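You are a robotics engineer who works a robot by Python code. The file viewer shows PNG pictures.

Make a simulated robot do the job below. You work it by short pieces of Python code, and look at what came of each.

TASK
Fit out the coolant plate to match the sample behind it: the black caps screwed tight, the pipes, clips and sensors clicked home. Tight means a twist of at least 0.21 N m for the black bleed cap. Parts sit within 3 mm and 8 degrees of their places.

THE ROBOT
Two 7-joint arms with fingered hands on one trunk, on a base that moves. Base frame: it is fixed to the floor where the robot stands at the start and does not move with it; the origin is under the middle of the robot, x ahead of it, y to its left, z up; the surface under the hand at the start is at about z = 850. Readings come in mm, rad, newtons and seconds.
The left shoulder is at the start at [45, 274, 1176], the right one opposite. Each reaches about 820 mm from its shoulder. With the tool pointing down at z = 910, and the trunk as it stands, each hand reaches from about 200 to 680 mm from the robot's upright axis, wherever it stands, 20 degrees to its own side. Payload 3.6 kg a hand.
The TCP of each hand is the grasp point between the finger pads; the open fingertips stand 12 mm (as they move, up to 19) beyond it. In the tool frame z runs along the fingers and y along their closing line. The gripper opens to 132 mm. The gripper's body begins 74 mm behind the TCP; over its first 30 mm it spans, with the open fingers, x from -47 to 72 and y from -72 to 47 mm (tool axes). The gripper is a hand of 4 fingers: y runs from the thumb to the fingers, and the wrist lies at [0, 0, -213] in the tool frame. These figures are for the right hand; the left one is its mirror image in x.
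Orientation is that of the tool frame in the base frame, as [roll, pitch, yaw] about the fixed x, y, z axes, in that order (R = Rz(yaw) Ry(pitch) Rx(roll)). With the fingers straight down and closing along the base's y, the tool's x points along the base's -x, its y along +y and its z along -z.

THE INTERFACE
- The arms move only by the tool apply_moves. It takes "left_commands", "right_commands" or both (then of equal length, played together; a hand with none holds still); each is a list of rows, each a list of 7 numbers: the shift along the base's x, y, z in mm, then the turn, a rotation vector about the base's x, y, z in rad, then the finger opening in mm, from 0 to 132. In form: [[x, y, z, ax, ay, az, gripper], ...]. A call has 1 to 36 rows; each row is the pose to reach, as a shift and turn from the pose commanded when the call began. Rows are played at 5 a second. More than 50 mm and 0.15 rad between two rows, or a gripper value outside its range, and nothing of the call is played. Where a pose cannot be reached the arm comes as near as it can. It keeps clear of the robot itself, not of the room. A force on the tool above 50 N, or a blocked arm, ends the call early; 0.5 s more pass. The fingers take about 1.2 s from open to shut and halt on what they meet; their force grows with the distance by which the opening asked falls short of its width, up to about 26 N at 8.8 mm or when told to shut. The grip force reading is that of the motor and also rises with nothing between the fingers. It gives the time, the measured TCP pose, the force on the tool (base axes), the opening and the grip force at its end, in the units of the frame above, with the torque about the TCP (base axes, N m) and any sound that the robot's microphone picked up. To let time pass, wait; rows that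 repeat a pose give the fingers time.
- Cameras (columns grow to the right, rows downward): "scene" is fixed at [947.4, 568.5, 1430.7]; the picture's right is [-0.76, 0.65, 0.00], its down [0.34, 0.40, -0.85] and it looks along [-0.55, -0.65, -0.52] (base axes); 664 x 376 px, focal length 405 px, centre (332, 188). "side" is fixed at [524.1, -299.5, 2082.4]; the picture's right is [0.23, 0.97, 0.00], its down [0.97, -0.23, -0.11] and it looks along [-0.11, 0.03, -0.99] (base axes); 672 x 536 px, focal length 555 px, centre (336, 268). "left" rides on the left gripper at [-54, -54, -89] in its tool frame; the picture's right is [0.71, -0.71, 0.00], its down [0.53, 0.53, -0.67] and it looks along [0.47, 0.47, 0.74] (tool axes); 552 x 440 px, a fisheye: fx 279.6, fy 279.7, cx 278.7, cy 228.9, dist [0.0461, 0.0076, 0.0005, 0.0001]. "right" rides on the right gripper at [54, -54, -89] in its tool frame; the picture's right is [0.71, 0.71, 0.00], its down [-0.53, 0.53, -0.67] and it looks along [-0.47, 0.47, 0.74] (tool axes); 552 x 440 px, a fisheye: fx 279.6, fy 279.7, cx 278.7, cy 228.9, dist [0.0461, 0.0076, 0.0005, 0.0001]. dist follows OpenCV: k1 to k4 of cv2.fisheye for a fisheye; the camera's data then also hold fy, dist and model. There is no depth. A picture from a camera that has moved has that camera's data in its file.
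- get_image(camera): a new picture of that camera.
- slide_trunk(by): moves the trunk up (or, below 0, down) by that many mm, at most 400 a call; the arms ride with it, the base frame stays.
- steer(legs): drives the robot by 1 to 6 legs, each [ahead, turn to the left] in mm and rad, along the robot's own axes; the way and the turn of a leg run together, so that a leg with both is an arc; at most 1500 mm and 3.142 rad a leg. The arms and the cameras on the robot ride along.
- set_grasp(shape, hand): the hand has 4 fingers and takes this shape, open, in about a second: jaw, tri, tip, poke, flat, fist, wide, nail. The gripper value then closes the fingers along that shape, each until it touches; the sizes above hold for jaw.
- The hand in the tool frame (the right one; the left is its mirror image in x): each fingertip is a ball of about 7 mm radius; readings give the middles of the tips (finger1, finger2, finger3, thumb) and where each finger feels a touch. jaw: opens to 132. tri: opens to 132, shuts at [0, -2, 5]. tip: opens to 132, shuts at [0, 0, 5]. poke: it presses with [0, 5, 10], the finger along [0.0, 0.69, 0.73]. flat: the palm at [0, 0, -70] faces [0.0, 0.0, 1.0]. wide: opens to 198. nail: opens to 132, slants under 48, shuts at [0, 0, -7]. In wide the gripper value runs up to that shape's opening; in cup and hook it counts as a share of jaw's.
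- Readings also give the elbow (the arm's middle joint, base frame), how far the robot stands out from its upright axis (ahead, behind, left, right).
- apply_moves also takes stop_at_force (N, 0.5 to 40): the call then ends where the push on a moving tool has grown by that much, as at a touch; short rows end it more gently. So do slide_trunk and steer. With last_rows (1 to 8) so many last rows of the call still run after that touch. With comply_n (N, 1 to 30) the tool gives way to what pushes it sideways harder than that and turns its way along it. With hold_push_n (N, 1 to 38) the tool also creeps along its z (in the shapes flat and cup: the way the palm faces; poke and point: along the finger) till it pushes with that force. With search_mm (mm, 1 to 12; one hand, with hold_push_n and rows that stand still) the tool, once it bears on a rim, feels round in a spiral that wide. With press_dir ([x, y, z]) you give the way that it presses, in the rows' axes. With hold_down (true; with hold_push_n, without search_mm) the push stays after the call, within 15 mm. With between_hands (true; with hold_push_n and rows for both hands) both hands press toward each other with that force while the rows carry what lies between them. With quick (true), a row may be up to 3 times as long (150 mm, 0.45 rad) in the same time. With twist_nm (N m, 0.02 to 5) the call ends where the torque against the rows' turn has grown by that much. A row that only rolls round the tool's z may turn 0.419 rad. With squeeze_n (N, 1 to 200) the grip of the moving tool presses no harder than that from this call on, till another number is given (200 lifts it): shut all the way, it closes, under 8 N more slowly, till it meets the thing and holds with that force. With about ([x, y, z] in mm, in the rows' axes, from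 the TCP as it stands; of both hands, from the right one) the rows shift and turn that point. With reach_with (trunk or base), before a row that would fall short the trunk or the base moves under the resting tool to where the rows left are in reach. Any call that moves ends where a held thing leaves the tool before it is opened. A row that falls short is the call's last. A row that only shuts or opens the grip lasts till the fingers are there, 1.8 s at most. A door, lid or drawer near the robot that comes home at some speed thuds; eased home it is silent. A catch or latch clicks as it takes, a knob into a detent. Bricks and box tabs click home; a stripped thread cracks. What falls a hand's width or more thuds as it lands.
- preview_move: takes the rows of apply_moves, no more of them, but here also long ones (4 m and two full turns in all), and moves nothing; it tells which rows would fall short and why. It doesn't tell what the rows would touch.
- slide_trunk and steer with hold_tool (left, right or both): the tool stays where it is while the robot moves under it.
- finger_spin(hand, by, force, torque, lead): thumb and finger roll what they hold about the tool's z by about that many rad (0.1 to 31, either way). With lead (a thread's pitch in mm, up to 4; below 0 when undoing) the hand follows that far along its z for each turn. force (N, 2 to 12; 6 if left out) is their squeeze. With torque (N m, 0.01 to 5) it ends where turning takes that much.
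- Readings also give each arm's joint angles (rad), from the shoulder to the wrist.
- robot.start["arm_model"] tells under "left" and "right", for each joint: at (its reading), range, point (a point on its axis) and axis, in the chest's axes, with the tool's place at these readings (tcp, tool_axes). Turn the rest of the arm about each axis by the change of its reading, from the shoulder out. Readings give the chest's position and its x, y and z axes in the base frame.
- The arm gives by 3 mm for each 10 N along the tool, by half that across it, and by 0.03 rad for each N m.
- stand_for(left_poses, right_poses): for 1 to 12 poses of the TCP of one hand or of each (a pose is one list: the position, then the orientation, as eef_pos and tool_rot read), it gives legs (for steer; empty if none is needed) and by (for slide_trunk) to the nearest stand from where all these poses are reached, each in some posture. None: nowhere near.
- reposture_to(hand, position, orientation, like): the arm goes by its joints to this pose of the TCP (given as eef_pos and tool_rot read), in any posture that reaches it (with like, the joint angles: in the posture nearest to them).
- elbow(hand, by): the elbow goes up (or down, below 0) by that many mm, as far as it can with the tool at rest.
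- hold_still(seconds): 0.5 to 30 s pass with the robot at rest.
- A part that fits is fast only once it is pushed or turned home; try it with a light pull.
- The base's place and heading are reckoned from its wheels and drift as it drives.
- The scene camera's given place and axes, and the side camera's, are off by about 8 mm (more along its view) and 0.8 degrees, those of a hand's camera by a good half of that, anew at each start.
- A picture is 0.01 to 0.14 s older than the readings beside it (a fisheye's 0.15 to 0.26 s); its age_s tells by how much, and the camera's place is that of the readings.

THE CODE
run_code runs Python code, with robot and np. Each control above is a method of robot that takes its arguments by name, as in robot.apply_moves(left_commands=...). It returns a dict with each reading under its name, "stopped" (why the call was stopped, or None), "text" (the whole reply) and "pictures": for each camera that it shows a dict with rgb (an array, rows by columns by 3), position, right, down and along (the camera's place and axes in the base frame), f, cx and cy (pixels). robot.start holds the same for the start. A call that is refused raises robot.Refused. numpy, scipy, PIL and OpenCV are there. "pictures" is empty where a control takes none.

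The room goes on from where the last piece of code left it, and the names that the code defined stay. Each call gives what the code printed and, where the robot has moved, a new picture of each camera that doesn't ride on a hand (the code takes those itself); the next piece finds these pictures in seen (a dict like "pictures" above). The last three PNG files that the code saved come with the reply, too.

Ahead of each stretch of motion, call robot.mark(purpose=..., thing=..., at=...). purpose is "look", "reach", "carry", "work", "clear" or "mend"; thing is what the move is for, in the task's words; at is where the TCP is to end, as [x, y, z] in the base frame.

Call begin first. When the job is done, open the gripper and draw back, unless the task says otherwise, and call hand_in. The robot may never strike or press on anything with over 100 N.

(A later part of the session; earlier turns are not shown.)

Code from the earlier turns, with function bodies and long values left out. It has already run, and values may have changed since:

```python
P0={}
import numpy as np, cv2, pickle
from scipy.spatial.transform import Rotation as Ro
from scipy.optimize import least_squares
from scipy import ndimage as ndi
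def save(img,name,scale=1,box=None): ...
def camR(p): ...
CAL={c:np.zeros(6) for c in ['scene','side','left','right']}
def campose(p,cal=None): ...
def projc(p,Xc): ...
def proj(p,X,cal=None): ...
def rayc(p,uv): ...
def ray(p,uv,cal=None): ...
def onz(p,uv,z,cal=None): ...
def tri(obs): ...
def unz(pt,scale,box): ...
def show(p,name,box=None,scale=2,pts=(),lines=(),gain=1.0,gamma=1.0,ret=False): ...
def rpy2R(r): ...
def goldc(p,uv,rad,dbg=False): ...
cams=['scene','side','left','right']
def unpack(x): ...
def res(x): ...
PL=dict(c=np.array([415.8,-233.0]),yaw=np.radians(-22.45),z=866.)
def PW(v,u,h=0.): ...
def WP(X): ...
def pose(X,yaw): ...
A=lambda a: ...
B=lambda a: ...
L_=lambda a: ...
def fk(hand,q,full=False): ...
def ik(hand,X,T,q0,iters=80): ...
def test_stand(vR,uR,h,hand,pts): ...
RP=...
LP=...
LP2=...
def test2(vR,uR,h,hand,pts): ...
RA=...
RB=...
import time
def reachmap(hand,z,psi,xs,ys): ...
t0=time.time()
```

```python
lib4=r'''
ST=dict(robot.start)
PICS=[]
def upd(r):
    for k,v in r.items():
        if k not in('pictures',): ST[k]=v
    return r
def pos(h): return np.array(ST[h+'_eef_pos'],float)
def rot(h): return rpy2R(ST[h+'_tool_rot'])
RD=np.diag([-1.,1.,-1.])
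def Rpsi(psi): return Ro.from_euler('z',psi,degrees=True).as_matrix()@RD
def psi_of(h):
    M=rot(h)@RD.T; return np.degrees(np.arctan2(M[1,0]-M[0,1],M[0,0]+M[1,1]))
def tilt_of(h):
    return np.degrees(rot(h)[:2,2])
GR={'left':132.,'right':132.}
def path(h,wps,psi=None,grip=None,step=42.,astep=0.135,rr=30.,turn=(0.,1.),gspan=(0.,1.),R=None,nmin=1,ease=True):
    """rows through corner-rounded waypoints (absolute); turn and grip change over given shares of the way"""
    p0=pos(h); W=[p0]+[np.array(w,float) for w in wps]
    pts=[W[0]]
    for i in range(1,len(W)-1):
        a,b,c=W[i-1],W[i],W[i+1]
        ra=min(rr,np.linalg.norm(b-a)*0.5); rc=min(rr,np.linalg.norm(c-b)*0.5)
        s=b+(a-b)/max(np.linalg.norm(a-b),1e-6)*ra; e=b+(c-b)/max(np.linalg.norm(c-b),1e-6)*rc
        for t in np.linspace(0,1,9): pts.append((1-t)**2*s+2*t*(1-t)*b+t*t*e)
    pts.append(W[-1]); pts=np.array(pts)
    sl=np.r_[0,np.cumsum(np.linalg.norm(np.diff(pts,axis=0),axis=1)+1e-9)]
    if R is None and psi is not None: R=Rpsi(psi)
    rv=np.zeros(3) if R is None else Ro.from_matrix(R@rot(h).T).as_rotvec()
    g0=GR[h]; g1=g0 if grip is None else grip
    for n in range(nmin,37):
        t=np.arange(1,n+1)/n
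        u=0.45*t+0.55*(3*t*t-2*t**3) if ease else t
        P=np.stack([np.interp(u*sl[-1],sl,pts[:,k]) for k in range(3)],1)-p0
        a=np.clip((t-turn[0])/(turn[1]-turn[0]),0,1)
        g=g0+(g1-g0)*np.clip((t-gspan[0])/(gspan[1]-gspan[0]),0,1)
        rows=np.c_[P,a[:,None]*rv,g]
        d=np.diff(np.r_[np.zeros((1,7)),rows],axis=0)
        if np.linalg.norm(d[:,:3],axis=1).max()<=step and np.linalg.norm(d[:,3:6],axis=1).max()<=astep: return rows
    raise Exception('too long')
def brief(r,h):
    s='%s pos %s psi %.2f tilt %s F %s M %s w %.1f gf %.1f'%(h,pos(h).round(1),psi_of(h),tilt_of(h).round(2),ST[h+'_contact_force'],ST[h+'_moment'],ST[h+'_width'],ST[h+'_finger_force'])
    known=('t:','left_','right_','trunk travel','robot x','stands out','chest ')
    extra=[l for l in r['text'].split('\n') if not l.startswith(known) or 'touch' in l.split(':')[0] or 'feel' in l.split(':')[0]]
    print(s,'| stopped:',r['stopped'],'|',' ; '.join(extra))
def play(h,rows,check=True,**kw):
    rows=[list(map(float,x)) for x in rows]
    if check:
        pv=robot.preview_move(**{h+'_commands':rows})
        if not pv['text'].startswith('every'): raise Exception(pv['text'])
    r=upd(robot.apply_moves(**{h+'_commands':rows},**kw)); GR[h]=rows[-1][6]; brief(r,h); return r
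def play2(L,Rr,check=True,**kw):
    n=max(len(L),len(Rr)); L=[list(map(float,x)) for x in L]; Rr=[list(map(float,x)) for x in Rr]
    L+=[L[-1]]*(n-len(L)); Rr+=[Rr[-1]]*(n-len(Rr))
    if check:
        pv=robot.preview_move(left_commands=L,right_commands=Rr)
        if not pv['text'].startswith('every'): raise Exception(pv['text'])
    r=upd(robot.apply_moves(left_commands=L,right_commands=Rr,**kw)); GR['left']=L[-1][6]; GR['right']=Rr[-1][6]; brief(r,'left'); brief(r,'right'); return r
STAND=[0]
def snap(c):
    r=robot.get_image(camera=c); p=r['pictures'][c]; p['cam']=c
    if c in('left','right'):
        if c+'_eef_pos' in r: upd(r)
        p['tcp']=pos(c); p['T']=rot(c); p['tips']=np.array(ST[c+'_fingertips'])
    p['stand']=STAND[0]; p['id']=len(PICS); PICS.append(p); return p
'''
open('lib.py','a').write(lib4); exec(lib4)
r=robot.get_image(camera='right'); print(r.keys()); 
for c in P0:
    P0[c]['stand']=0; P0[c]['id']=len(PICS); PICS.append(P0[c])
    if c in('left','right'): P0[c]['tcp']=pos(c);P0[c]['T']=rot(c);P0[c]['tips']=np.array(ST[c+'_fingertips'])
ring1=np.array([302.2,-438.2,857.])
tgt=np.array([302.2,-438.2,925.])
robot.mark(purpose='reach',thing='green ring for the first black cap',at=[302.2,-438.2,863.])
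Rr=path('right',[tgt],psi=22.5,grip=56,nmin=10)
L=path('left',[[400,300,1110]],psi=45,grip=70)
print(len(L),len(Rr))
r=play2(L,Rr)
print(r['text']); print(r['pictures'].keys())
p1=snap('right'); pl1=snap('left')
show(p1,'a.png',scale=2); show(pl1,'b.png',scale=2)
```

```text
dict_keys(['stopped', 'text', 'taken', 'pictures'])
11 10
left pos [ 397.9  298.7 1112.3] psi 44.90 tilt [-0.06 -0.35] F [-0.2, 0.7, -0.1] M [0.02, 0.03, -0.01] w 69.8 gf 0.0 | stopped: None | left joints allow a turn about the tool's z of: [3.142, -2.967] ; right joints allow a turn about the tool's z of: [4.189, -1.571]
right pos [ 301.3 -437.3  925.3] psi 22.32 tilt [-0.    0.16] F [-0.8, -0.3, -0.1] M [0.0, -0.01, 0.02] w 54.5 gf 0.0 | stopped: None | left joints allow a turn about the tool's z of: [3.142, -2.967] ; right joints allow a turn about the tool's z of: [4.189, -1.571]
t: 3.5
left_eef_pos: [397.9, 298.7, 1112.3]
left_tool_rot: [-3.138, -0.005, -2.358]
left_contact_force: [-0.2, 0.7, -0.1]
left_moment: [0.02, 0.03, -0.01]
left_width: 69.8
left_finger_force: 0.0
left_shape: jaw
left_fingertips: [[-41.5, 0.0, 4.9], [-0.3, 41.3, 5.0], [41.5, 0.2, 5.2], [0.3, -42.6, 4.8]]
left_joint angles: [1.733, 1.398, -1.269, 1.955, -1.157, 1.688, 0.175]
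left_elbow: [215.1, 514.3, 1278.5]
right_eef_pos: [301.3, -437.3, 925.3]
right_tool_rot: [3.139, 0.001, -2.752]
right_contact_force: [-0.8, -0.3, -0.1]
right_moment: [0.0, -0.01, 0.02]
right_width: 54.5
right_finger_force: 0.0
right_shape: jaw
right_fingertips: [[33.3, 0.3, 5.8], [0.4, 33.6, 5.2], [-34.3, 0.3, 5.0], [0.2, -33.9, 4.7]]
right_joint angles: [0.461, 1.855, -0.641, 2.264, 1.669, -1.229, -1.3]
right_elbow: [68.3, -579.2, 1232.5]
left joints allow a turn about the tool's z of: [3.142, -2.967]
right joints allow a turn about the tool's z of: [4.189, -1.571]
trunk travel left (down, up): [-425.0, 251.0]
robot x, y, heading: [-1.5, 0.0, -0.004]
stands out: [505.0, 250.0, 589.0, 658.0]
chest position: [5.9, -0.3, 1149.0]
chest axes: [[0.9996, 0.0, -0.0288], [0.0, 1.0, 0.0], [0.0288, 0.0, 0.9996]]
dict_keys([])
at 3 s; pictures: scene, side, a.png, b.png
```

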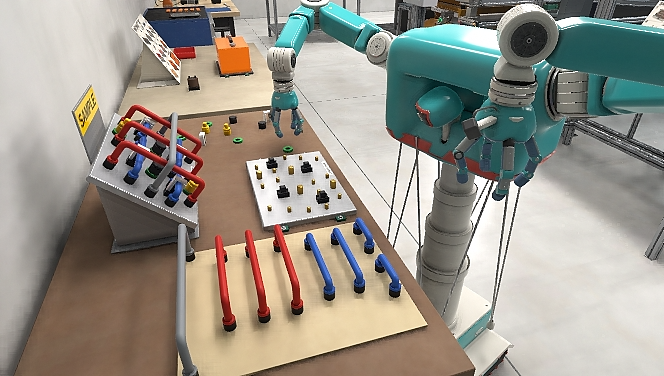

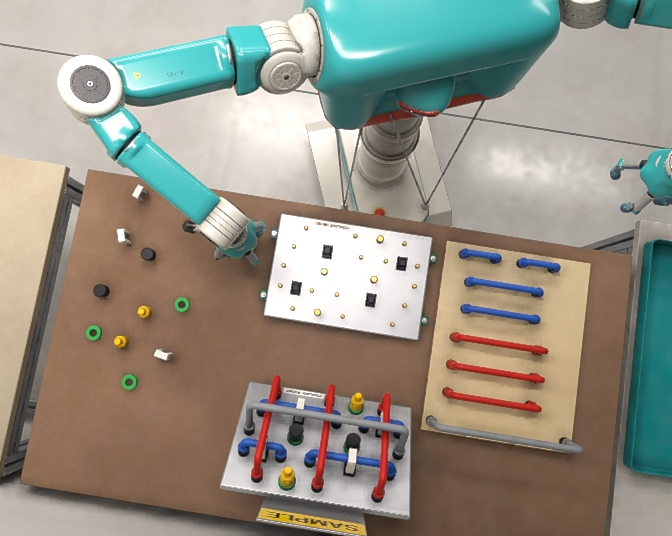

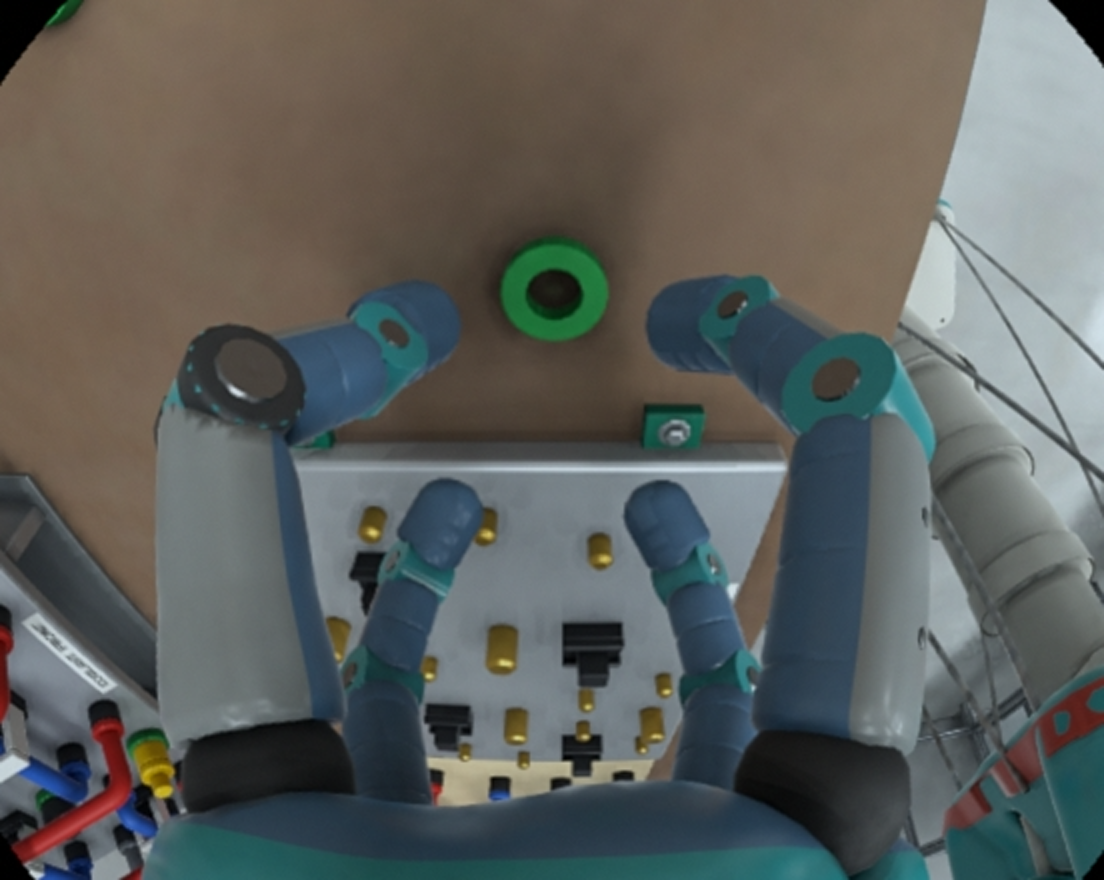

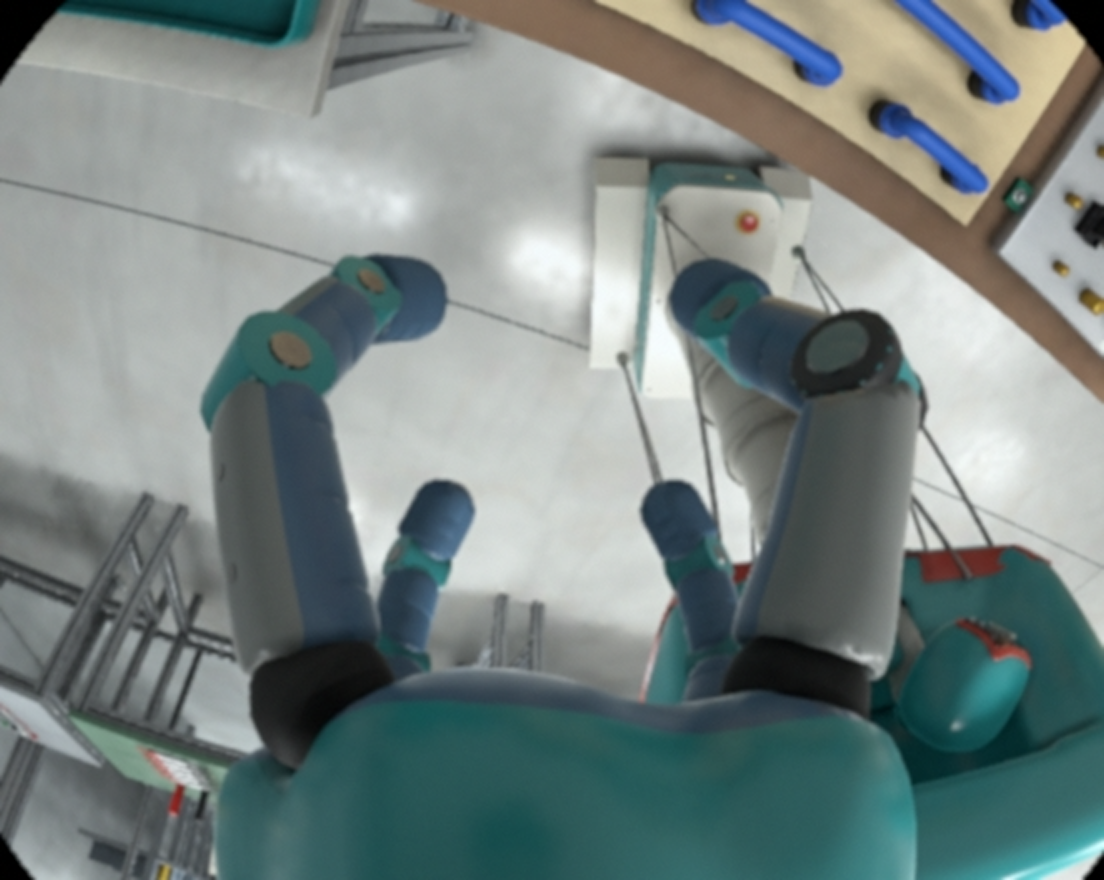

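```python
lib5=r'''
TH=np.linspace(0,2*np.pi,48,endpoint=False)
def circ(c,r,z): return np.c_[c[0]+r*np.cos(TH),c[1]+r*np.sin(TH),np.full(len(TH),z)]
def lathe(c,prof): return np.concatenate([circ(c,r,c[2]+h) for r,h in prof])
def samp(img,uv):
    return np.stack([ndi.map_coordinates(img[...,k],[uv[...,1],uv[...,0]],order=1,mode='nearest') for k in range(img.shape[-1])],-1)
def sc_gold(c): return (c[...,0]*0.6+c[...,1]*0.4-c[...,2])/(c.sum(-1)/3+25)
def sc_green(c): return (c[...,1]-0.5*c[...,0]-0.5*c[...,2])/(c.sum(-1)/3+25)
def sc_dark(c): return -np.log(c.sum(-1)/3+12)*0.5
def sc_white(c): return np.log(c.min(-1)+12)*0.5
def sc_blue(c): return (c[...,2]-0.6*c[...,0]-0.4*c[...,1])/(c.sum(-1)/3+25)
def sc_red(c): return (c[...,0]-0.5*c[...,1]-0.5*c[...,2])/(c.sum(-1)/3+25)
def hullpts(uv,sp=2.0):
    h=cv2.convexHull(uv.astype(np.float32)).reshape(-1,2).astype(float)
    h=np.r_[h,h[:1]]; d=np.diff(h,axis=0); l=np.linalg.norm(d,axis=1); s=np.r_[0,np.cumsum(l)]
    n=max(10,int(s[-1]/sp)); t=(np.arange(n)+.5)/n*s[-1]
    f=lambda t:np.c_[np.interp(t%s[-1],s,h[:,0]),np.interp(t%s[-1],s,h[:,1])]
    P=f(t); T=f(t+0.7)-f(t-0.7); T/=np.linalg.norm(T,axis=1,keepdims=True)
    N=np.c_[T[:,1],-T[:,0]]
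    if np.mean(np.sum(N*(P-P.mean(0)),1))<0: N=-N
    return P,N
def find_edges(p,P,N,score,rng=3.,minc=0.15,w=1.6,outok=None,inok=None):
    """sub-pixel edges along normals: score falls from inside to outside; located by colour blend"""
    img=p['rgb'].astype(float); H,W=img.shape[:2]
    t=np.arange(-rng-w,rng+w+0.01,0.2); k=int(round(w/0.2))
    Q=P[:,None]+t[None,:,None]*N[:,None]; Cc=samp(img,Q); Sx=score(Cc)
    E=[];NN=[];idx=[]
    for i in range(len(P)):
        if Q[i].min()<1 or Q[i,:,0].max()>W-2 or Q[i,:,1].max()>H-2: continue
        s=Sx[i]; g=s[:-2*k]-s[2*k:]; tt=t[k:-k]
        g2=(s[k-3:len(s)-k-3]-s[k+3:len(s)-k+3])*(1-0.25*(tt/rng)**2)
        j=int(np.argmax(g2))
        if g[j]<minc or j==0 or j==len(g)-1: continue
        ci,co=Cc[i,j],Cc[i,j+2*k]
        if outok is not None and not outok(co): continue
        if inok is not None and not inok(ci): continue
        seg=Cc[i,j:j+2*k+1]; dv=ci-co
        a=np.clip((seg-co)@dv/(dv@dv),-0.2,1.2)
        e=t[j]+(a[1:]+a[:-1]).sum()*0.5*0.2
        E.append(P[i]+e*N[i]); NN.append(N[i]); idx.append(i)
    return np.array(E).reshape(-1,2),np.array(NN).reshape(-1,2)
def supres(uv,E,N):
    return (N*E).sum(1)-(N@uv.T).max(1)
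def hullline(uv):
    h=cv2.convexHull(uv.astype(np.float32)).reshape(-1,2); return np.r_[h,h[:1]]
STUD={'K1':(0,-55),'K2':(0,55),'S1':(-90,55),'S2':(90,-55),'bl1a':(-45,-130),'bl1b':(-45,20),'bl2a':(45,-20),'bl2b':(45,130),'bs1a':(-45,75),'bs1b':(-45,145),'bs2a':(45,-145),'bs2b':(45,-75),'ga':(0,-145),'gb':(0,145),'r1f':(90,-110),'r1n':(-90,-110),'r2f':(90,0),'r2n':(-90,0),'r3f':(90,110),'r3n':(-90,110)}
'''
open('lib.py','a').write(lib5); exec(lib5)
MOUNT={}
for h in ['left','right']:
    p=P0[h]; c=np.array(p['position']); MOUNT[h]=(p['T'].T@(c-p['tcp']),p['T'].T@camR(p)); print(MOUNT[h][0].round(2),MOUNT[h][1].round(4))
def cam2tcp(p):
    m,Rm=MOUNT[p['cam']]; T=camR(p)@Rm.T; return np.array(p['position'])-T@m,T
print(cam2tcp(p1)[0],cam2tcp(pl1)[0])
DIM=dict(rs=5.,hs=14.,rb=7.5,hb=24.,cs=2.,cb=2.)
def studmodel(k,D=None,PWf=None):
    D=D or DIM; c=(PWf or PW)(*STUD[k])
    if k[0] in 'SK': r,h,ch=D['rb'],D['hb'],D['cb']
    else: r,h,ch=D['rs'],D['hs'],D['cs']
    return lathe(c,[(r,0),(r,h-ch),(r-ch,h)])
show(p1,'a.png',box=(150,200,400,400),scale=5,lines=[hullline(proj(p1,studmodel(k))) for k in STUD])
show(p1,'b.png',box=(230,100,330,190),scale=10,lines=[hullline(proj(p1,circ(ring1,r,857))) for r in (8,17)])
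```

```text
[-52.02 -53.02 -89.28] [[ 7.065e-01  5.262e-01  4.732e-01]
 [-7.077e-01  5.258e-01  4.719e-01]
 [-5.000e-04 -6.683e-01  7.439e-01]]
[ 53.18 -52.76 -88.32] [[ 0.7055 -0.5273 -0.4735]
 [ 0.7087  0.5239  0.4725]
 [-0.0011 -0.6689  0.7433]]
[ 302.27940899 -438.18848145  926.59914093] [ 399.16974267  299.09317619 1111.46727269]
at 3 s; pictures: a.png, b.png
```

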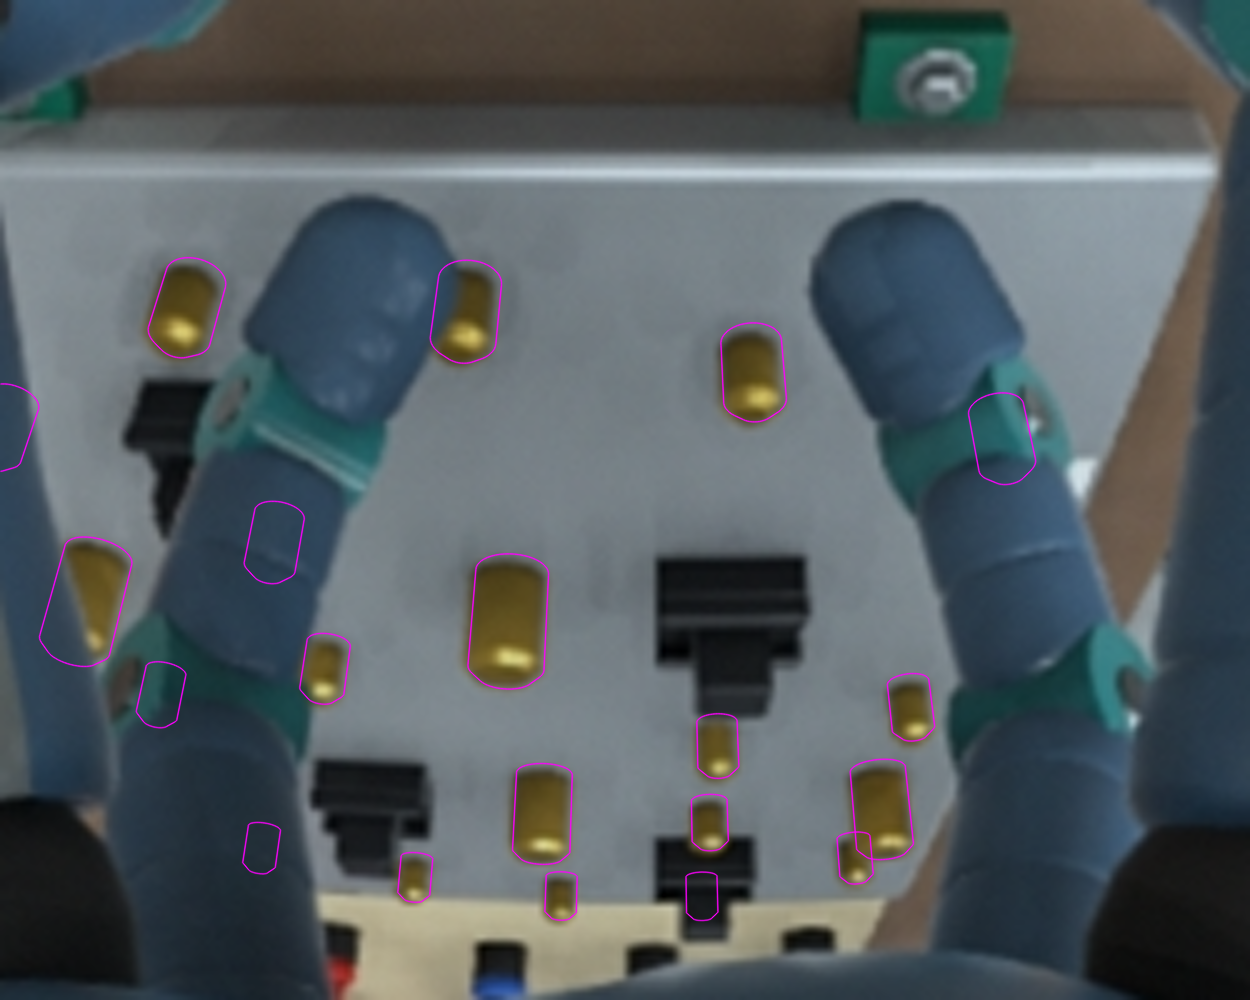

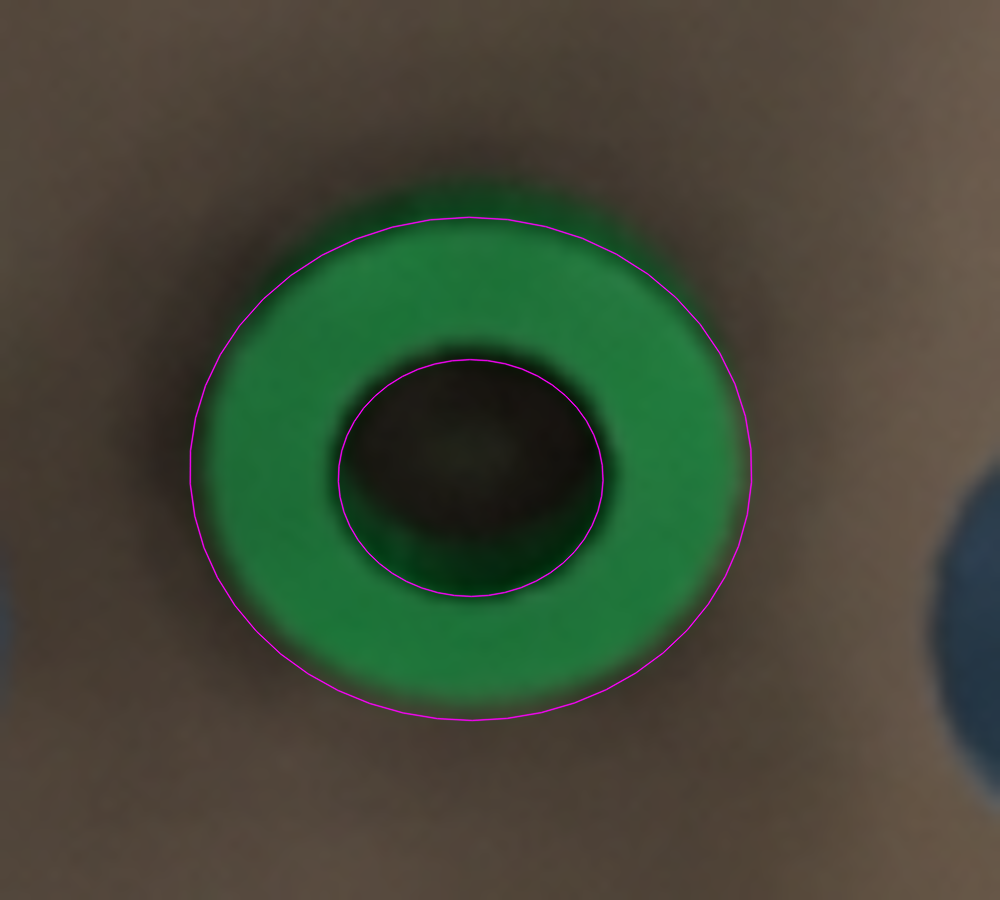

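```python
lib6=r'''
SIG={'scene':[6,6,9,.009,.009,.009],'side':[6,6,9,.009,.009,.009],'left':[3,3,4,.005,.005,.005],'right':[3,3,4,.005,.005,.005]}
def notfinger(c): return (c[2]-c[0])/(c.sum()/3+25)<0.27
def isgold(c): return sc_gold(c)>0.18
def stud_edges(p,keys=None,rng=2.5,minfrac=0.55,skip=()):
    out=[]
    for k in (keys or STUD):
        if k in skip: continue
        M=studmodel(k); c,R=campose(p)
        if ((M.mean(0)-c)@R)[2]<20: continue
        uv=proj(p,M)
        H,W=p['rgb'].shape[:2]
        if uv.min()<4 or uv[:,0].max()>W-4 or uv[:,1].max()>H-4: continue
        P,N=hullpts(uv,1.5)
        E,NN=find_edges(p,P,N,sc_gold,rng=rng,minc=0.15,outok=lambda c:notfinger(c) and sc_gold(c)<0.2 and c.mean()>60,inok=isgold)
        if len(E)>=minfrac*len(P): out.append((k,E,NN))
    return out
def plfun(x):
    c,s=np.cos(x[2]),np.sin(x[2])
    return lambda v,u,h=0.: np.array([x[0]+v*c-u*s,x[1]+v*s+u*c,x[3]+h])
'''
open('lib.py','a').write(lib6); exec(lib6)
ps=snap('side'); pc=snap('scene'); q=snap('right'); print(q['position'],p1['position'])
use=[ps,pc,P0['left'],P0['right'],p1,pl1]
dk=['rs','hs','rb','hb','cs','cb']
for it in range(3):
    ED=[stud_edges(p) for p in use]
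    hp=[i for i,p in enumerate(use) if p['cam'] in('left','right')]
    def un(x):
        cal={c:x[6*i:6*i+6] for i,c in enumerate(cams)}
        return cal,x[24:28],dict(zip(dk,x[28:34])),x[34:38],x[38:].reshape(-1,6)
    def res(x):
        cal,pl,D,bias,dn=un(x); f=plfun(pl); r=[]
        Ms={k:studmodel(k,D,f) for k in STUD}
        for i,(p,ed) in enumerate(zip(use,ED)):
            cc=cal[p['cam']]+(dn[hp.index(i)] if i in hp else 0)
            for k,E,N in ed: r.append((supres(proj(p,Ms[k],cc),E,N)-bias[cams.index(p['cam'])])/0.5)
        r+= [cal[c]/SIG[c] for c in cams]+[bias/0.3,(dn/[.3,.3,.3,.001,.001,.001]).ravel()]
        return np.concatenate(r)
    x0=np.r_[np.concatenate([CAL[c] for c in cams]),PL['c'],PL['yaw'],PL['z'],[DIM[k] for k in dk],np.zeros(4+6*len(hp))]
    s=least_squares(res,x0,loss='soft_l1',x_scale='jac')
    cal,pl,D,bias,dn=un(s.x)
    for c in cams: CAL[c]=cal[c].copy()
    PL.update(c=pl[:2].copy(),yaw=pl[2],z=pl[3]); DIM.update(D)
print([len(e) for e in ED],np.std(res(s.x))*0.5)
for c in cams: print(c,cal[c][:3].round(1),np.degrees(cal[c][3:]).round(2))
print(PL,np.degrees(PL['yaw']),{k:round(v,2) for k,v in DIM.items()},bias.round(2)); print(dn[:,:3].round(2),np.degrees(dn[:,3:]).round(3))
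print(np.sqrt(np.diag(np.linalg.inv(s.jac.T@s.jac)))[18:34].round(3))
# ring
def fit_ring(p,c0,ro=16,ri=8.5,th=6,z0=850):
    x=np.array([c0[0],c0[1],ro,th])
    for it in range(3):
        M=lambda x:lathe([x[0],x[1],z0],[(x[2],0),(x[2],x[3])])
        P,N=hullpts(proj(p,M(x)),2); E,NN=find_edges(p,P,N,sc_green,rng=3)
        x=least_squares(lambda x:supres(proj(p,M(x)),E,NN),x,loss='soft_l1',f_scale=0.3).x
    return x
print(fit_ring(p1,ring1).round(2))
```

```text
[ 273.2 -507.5 1014.7] [ 273.2 -507.5 1014.7]
[20, 19, 6, 20, 13, 2] 0.3055631087077956
scene [ 0.4 -5.3  3.9] [-0.07 -0.84 -0.13]
side [ 1.4 -0.3 -1.8] [-0.    0.42 -0.16]
left [-1.8 -1.1 -8.9] [-0.05  0.24  0.15]
right [ 0.  -2.3  1.5] [-0.36 -0.09 -0.47]
{'c': array([ 416.61176827, -234.26093813]), 'yaw': np.float64(-0.38905395211109395), 'z': np.float64(867.855608273312)} -22.291149458850526 {'rs': np.float64(4.87), 'hs': np.float64(12.38), 'rb': np.float64(7.77), 'hb': np.float64(22.66), 'cs': np.float64(1.85), 'cb': np.float64(3.11)} [-0.18  0.66 -0.14 -0.29]
[[-0.03 -0.03  0.04]
 [-0.05 -0.07 -0.03]
 [ 0.05  0.05  0.03]
 [ 0.01  0.02 -0.06]] [[-0.005 -0.008 -0.001]
 [-0.054  0.021 -0.004]
 [ 0.036 -0.025 -0.006]
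 [ 0.003  0.016  0.006]]
[1.178e+00 2.181e+00 2.362e+00 1.000e-03 2.000e-03 2.000e-03 1.021e+00
 1.096e+00 2.000e-03 3.047e+00 1.060e-01 5.820e-01 1.210e-01 4.780e-01
 6.320e-01 5.410e-01]
[ 303.18 -439.03   16.22    7.08]
at 3 s; pictures: none, as the robot has not moved
```

```python
r=play('right',path('right',[[303.0,-438.8,871]],psi=22.5,grip=46,nmin=4))
p2=snap('right'); print(cam2tcp(p2)[0])
rows=[[0,0,-z,0,0,0,46] for z in (3,6,8,10,12,14)]
r=play('right',rows,stop_at_force=2.5)
print(r['text'])
p3=snap('right'); print(cam2tcp(p3)[0])
show(p2,'a.png',box=(140,80,420,330),scale=4); show(p3,'b.png',box=(140,80,420,330),scale=4)
```

```text
right pos [ 300.7 -437.9  871.1] psi 22.21 tilt [-0.1   0.24] F [-0.8, 0.6, -0.2] M [-0.01, -0.02, 0.05] w 45.0 gf 0.1 | stopped: None | right joints allow a turn about the tool's z of: [4.189, -1.745]
[ 302.60590886 -437.37740116  871.31661133]
right pos [ 302.1 -437.8  862.5] psi 22.26 tilt [-0.17  0.27] F [-0.3, -0.1, 2.8] M [0.01, 0.01, 0.01] w 44.7 gf 0.1 | stopped: stopped in row 5 (right hand): the force on the tool changed by as much as was asked; the commanded pose now lies on the row's line, as far along as the tool got | right_touch: [[28.3, -0.5, 12.8], -, [-29.1, -1.3, 12.7], [-0.6, -31.6, 12.3]] ; right joints allow a turn about the tool's z of: [4.189, -1.745] ; stopped in row 5 (right hand): the force on the tool changed by as much as was asked; the commanded pose now lies on the row's line, as far along as the tool got
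t: 6.2
left_eef_pos: [397.6, 298.9, 1112.3]
left_tool_rot: [-3.138, -0.005, -2.358]
left_contact_force: [0.5, 1.0, -0.2]
left_moment: [0.02, 0.01, 0.02]
left_width: 69.8
left_finger_force: 0.0
left_shape: jaw
left_fingertips: [[-41.5, 0.0, 4.9], [-0.3, 41.3, 5.0], [41.5, 0.2, 5.2], [0.3, -42.6, 4.8]]
left_joint angles: [1.733, 1.398, -1.269, 1.955, -1.157, 1.688, 0.175]
left_elbow: [215.6, 516.1, 1279.5]
right_eef_pos: [302.1, -437.8, 862.5]
right_tool_rot: [3.136, -0.001, -2.753]
right_contact_force: [-0.3, -0.1, 2.8]
right_moment: [0.01, 0.01, 0.01]
right_width: 44.7
right_finger_force: 0.1
right_shape: jaw
right_fingertips: [[30.1, 0.4, 5.0], [0.0, 28.5, 5.9], [-29.4, 0.3, 5.4], [0.5, -30.2, 6.0]]
right_touch: [[28.3, -0.5, 12.8], -, [-29.1, -1.3, 12.7], [-0.6, -31.6, 12.3]]
right_joint angles: [0.391, 1.716, -0.717, 2.222, 1.473, -1.183, -1.255]
right_elbow: [82.9, -591.7, 1186.5]
right joints allow a turn about the tool's z of: [4.189, -1.745]
trunk travel left (down, up): [-426.0, 249.0]
robot x, y, heading: [-1.5, 0.0, -0.004]
stands out: [505.0, 250.0, 589.0, 661.0]
chest position: [5.7, -0.1, 1149.0]
chest axes: [[0.9996, 0.0, -0.0286], [0.0, 1.0, -0.0001], [0.0286, 0.0001, 0.9996]]
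stopped in row 5 (right hand): the force on the tool changed by as much as was asked; the commanded pose now lies on the row's line, as far along as the tool got
[ 303.09774804 -439.76486301  864.54515404]
at 6 s; pictures: scene, side, a.png, b.png
```

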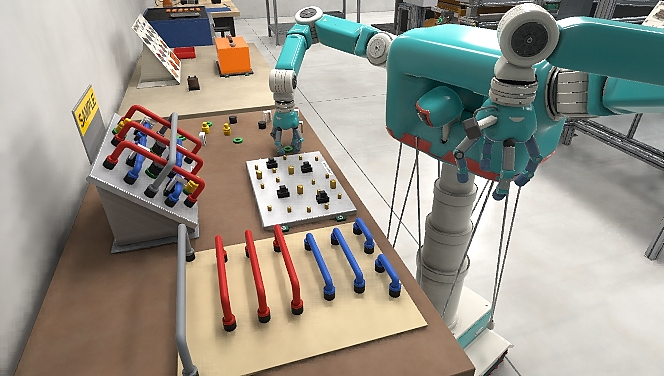

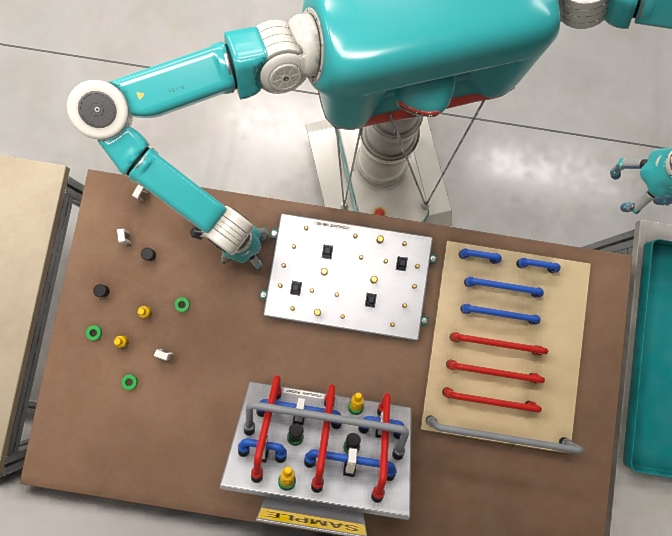

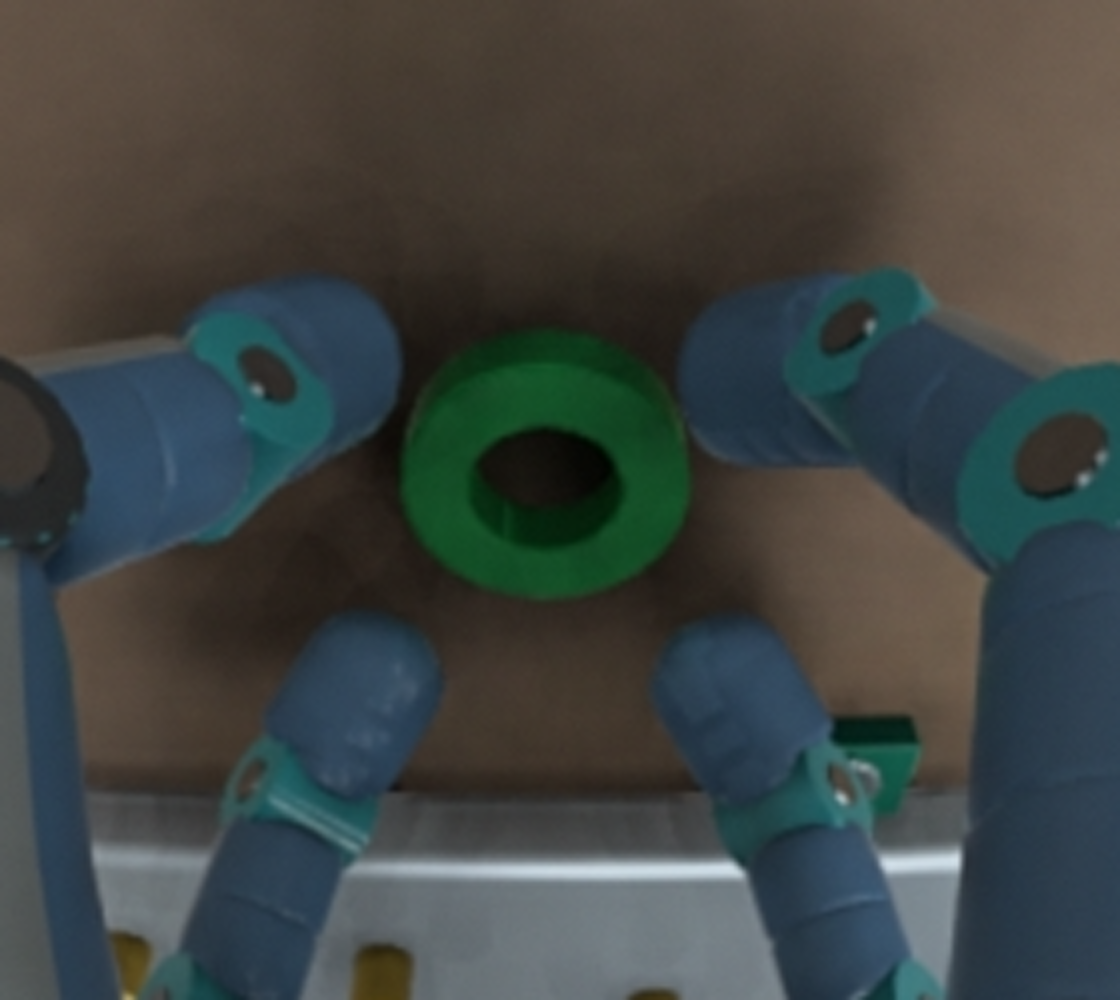

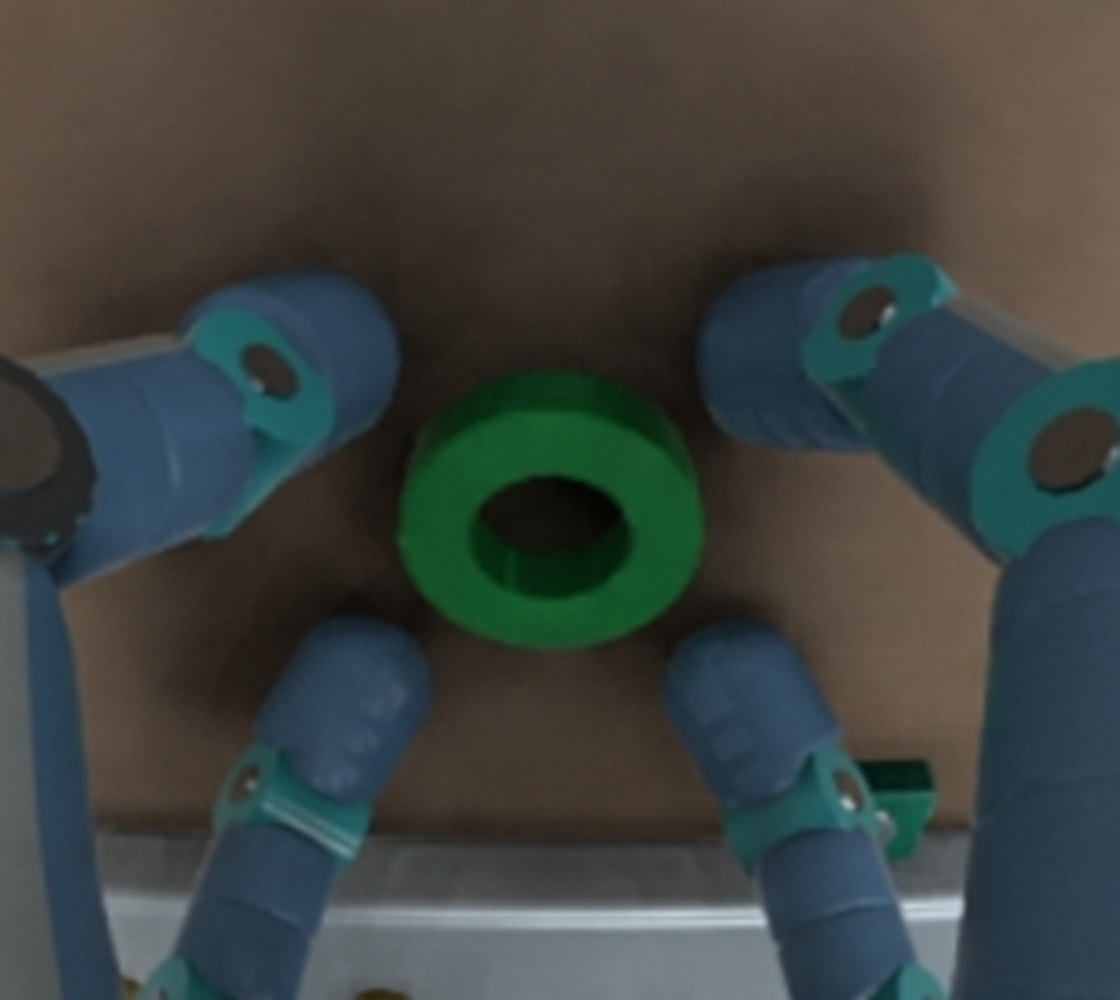

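```python
def fit_ring2(p,c0,fixed_ro=None):
    x=np.array([c0[0],c0[1],850.,7.]); ro=fixed_ro or 16.
    for it in range(3):
        M=lambda x:lathe([x[0],x[1],x[2]],[(ro,0),(ro,x[3])])
        P,N=hullpts(proj(p,M(x)),2); E,NN=find_edges(p,P,N,sc_green,rng=4,outok=notfinger)
        x=least_squares(lambda x:supres(proj(p,M(x)),E,NN),x,loss='soft_l1',f_scale=0.3).x
    return x
for p in (p1,p2,p3):
    print(fit_ring(p,[303,-439]).round(2),fit_ring2(p,[303,-439]).round(2),p['tcp'],cam2tcp(p)[0].round(1),np.degrees(Ro.from_matrix(cam2tcp(p)[1]@p['T'].T).as_rotvec()).round(2))
q=robot.get_image(camera='right'); print(q['text'],q['taken'],q['pictures']['right']['position'],p3['position'])
q=robot.get_image(camera='left'); print(q['pictures']['left']['position'],pl1['position'])
```

```text
[ 303.15 -439.08   16.21    7.21] [ 302.76 -439.98  852.14    7.07] [ 301.3 -437.3  925.3] [ 302.3 -438.2  926.6] [0.02 0.01 0.05]
[ 303.23 -438.43   16.08    7.81] [ 303.06 -438.82  850.61    7.73] [ 300.7 -437.9  871.1] [ 302.6 -437.4  871.3] [-0.03 -0.04  0.09]
[ 303.79 -439.22   16.41    7.78] [ 303.04 -440.96  852.46    7.61] [ 302.1 -437.8  862.5] [ 303.1 -439.8  864.5] [-0.14 -0.17  0.11]
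taken  [ 274.  -509.   952.7] [ 274.  -509.   952.7]
[ 473.2  298.8 1200.6] [ 473.5  298.6 1200.7]
at 6 s; pictures: none, as the robot has not moved
```

```python
lib7=r'''
s2=np.sqrt(.5)
def _m(sx):
    al=np.array([-0.4725*sx,0.4725,0.744]); al/=np.linalg.norm(al)
    ri=np.array([s2,s2*sx,0.]); return np.array([54.*sx,-54.,-89.]),np.c_[ri,np.cross(al,ri),al]
MNT={'right':_m(1),'left':_m(-1)}
def refit(p):
    if p['cam'] in MNT:
        if 'pos_given' not in p: p['pos_given']=np.array(p['position']); p['R_given']=camR(p)
        m,Rm=MNT[p['cam']]
        p['position']=p['tcp']+p['T']@m; p['R0']=p['T']@Rm
    return p
_snap=snap
def snap(c): return refit(_snap(c))
'''
open('lib.py','a').write(lib7); exec(lib7)
print(MNT['right'][1].round(3),MNT['left'][1].round(3))
for p in PICS: refit(p)
robot.mark(purpose='reach',thing='green ring for the first black cap',at=[302.1,-437.8,863.])
r=play('right',[[0,0,0.8,0,0,0,20]],squeeze_n=9)
print(ST['right_fingertips'])
p4=snap('right'); show(p4,'a.png',box=(140,80,420,330),scale=4)
```

```text
[[ 0.707 -0.526 -0.472]
 [ 0.707  0.526  0.472]
 [ 0.    -0.668  0.744]] [[ 0.707  0.526  0.472]
 [-0.707  0.526  0.472]
 [ 0.    -0.668  0.744]]
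right pos [ 301.8 -438.5  863. ] psi 22.26 tilt [-0.17  0.27] F [-0.4, -0.3, 1.0] M [0.0, 0.02, -0.02] w 30.2 gf 8.3 | stopped: None | right_touch: [[14.4, 0.0, 3.8], [0.4, 14.8, 3.9], [-13.9, 1.5, 3.9], [-1.3, -14.6, 4.5]] ; right joints allow a turn about the tool's z of: [4.189, -1.745]
[[20.1, 0.2, 3.9], [0.1, 19.9, 4.1], [-19.3, 0.5, 3.9], [0.2, -18.9, 3.9]]
at 7 s; pictures: scene, side, a.png
```

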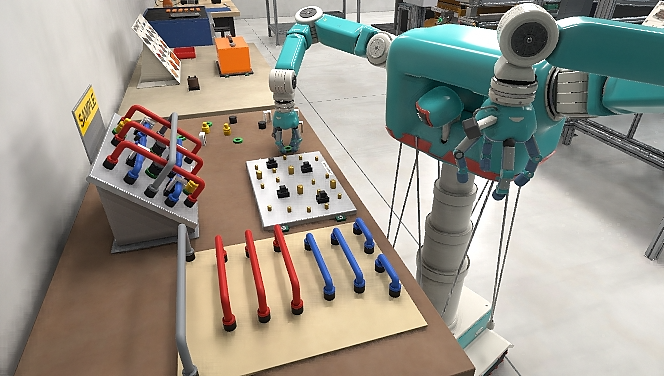

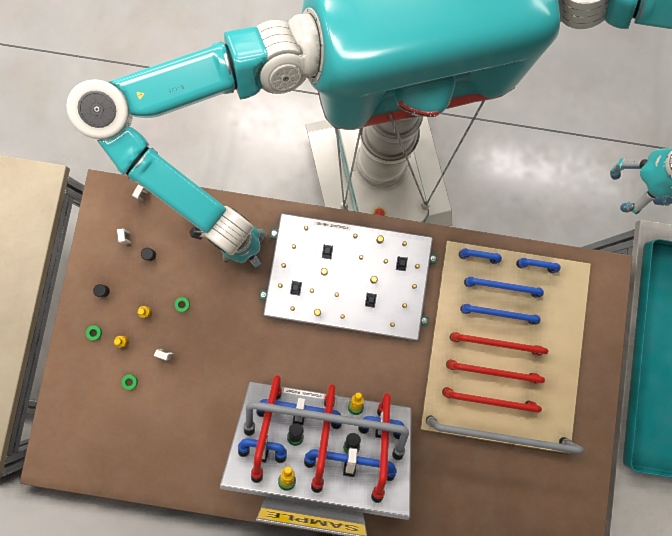

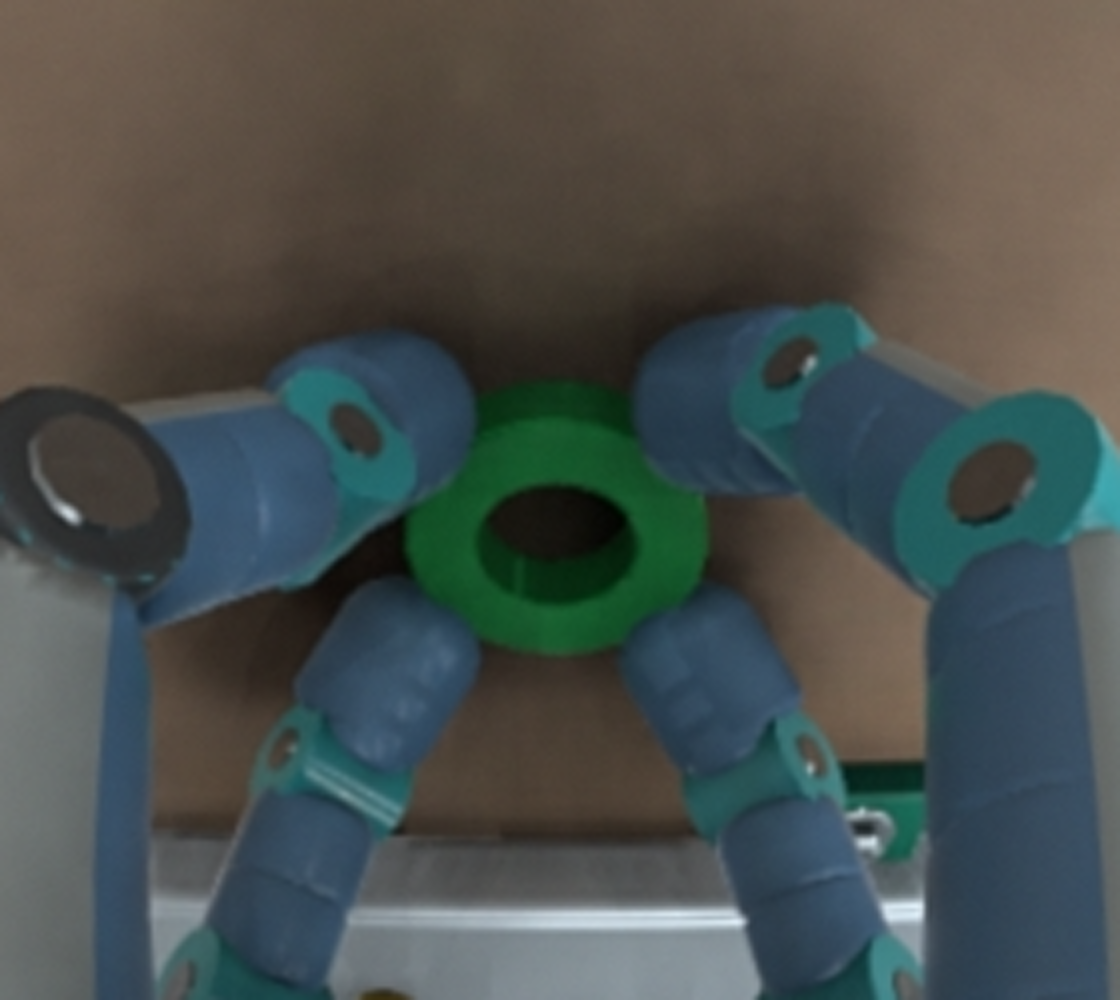

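```python
K1=PW(0,-55)
robot.mark(purpose='carry',thing='green ring for the first black cap',at=[K1[0],K1[1],879.])
p=pos('right')
r=play('right',path('right',[[p[0],p[1],930],[K1[0],K1[1],930],[K1[0],K1[1],909]],psi=22.5,step=32))
p5=snap('right'); show(p5,'a.png',scale=2,lines=[hullline(proj(p5,studmodel(k))) for k in STUD])
show(p5,'b.png',box=(200,120,360,280),scale=6,lines=[hullline(proj(p5,studmodel(k))) for k in STUD])
```

```text
right pos [ 395.9 -285.9  909.3] psi 22.67 tilt [ 0.09 -0.06] F [-0.6, 0.3, -0.1] M [0.01, 0.03, 0.03] w 26.8 gf 8.8 | stopped: None | right_touch: [[14.6, 0.0, 5.5], [-0.6, 15.0, 5.0], [-13.8, 0.7, 4.2], [0.2, -14.0, 5.3]] ; right joints allow a turn about the tool's z of: [4.014, -2.094]
at 10 s; pictures: scene, side, a.png, b.png
```

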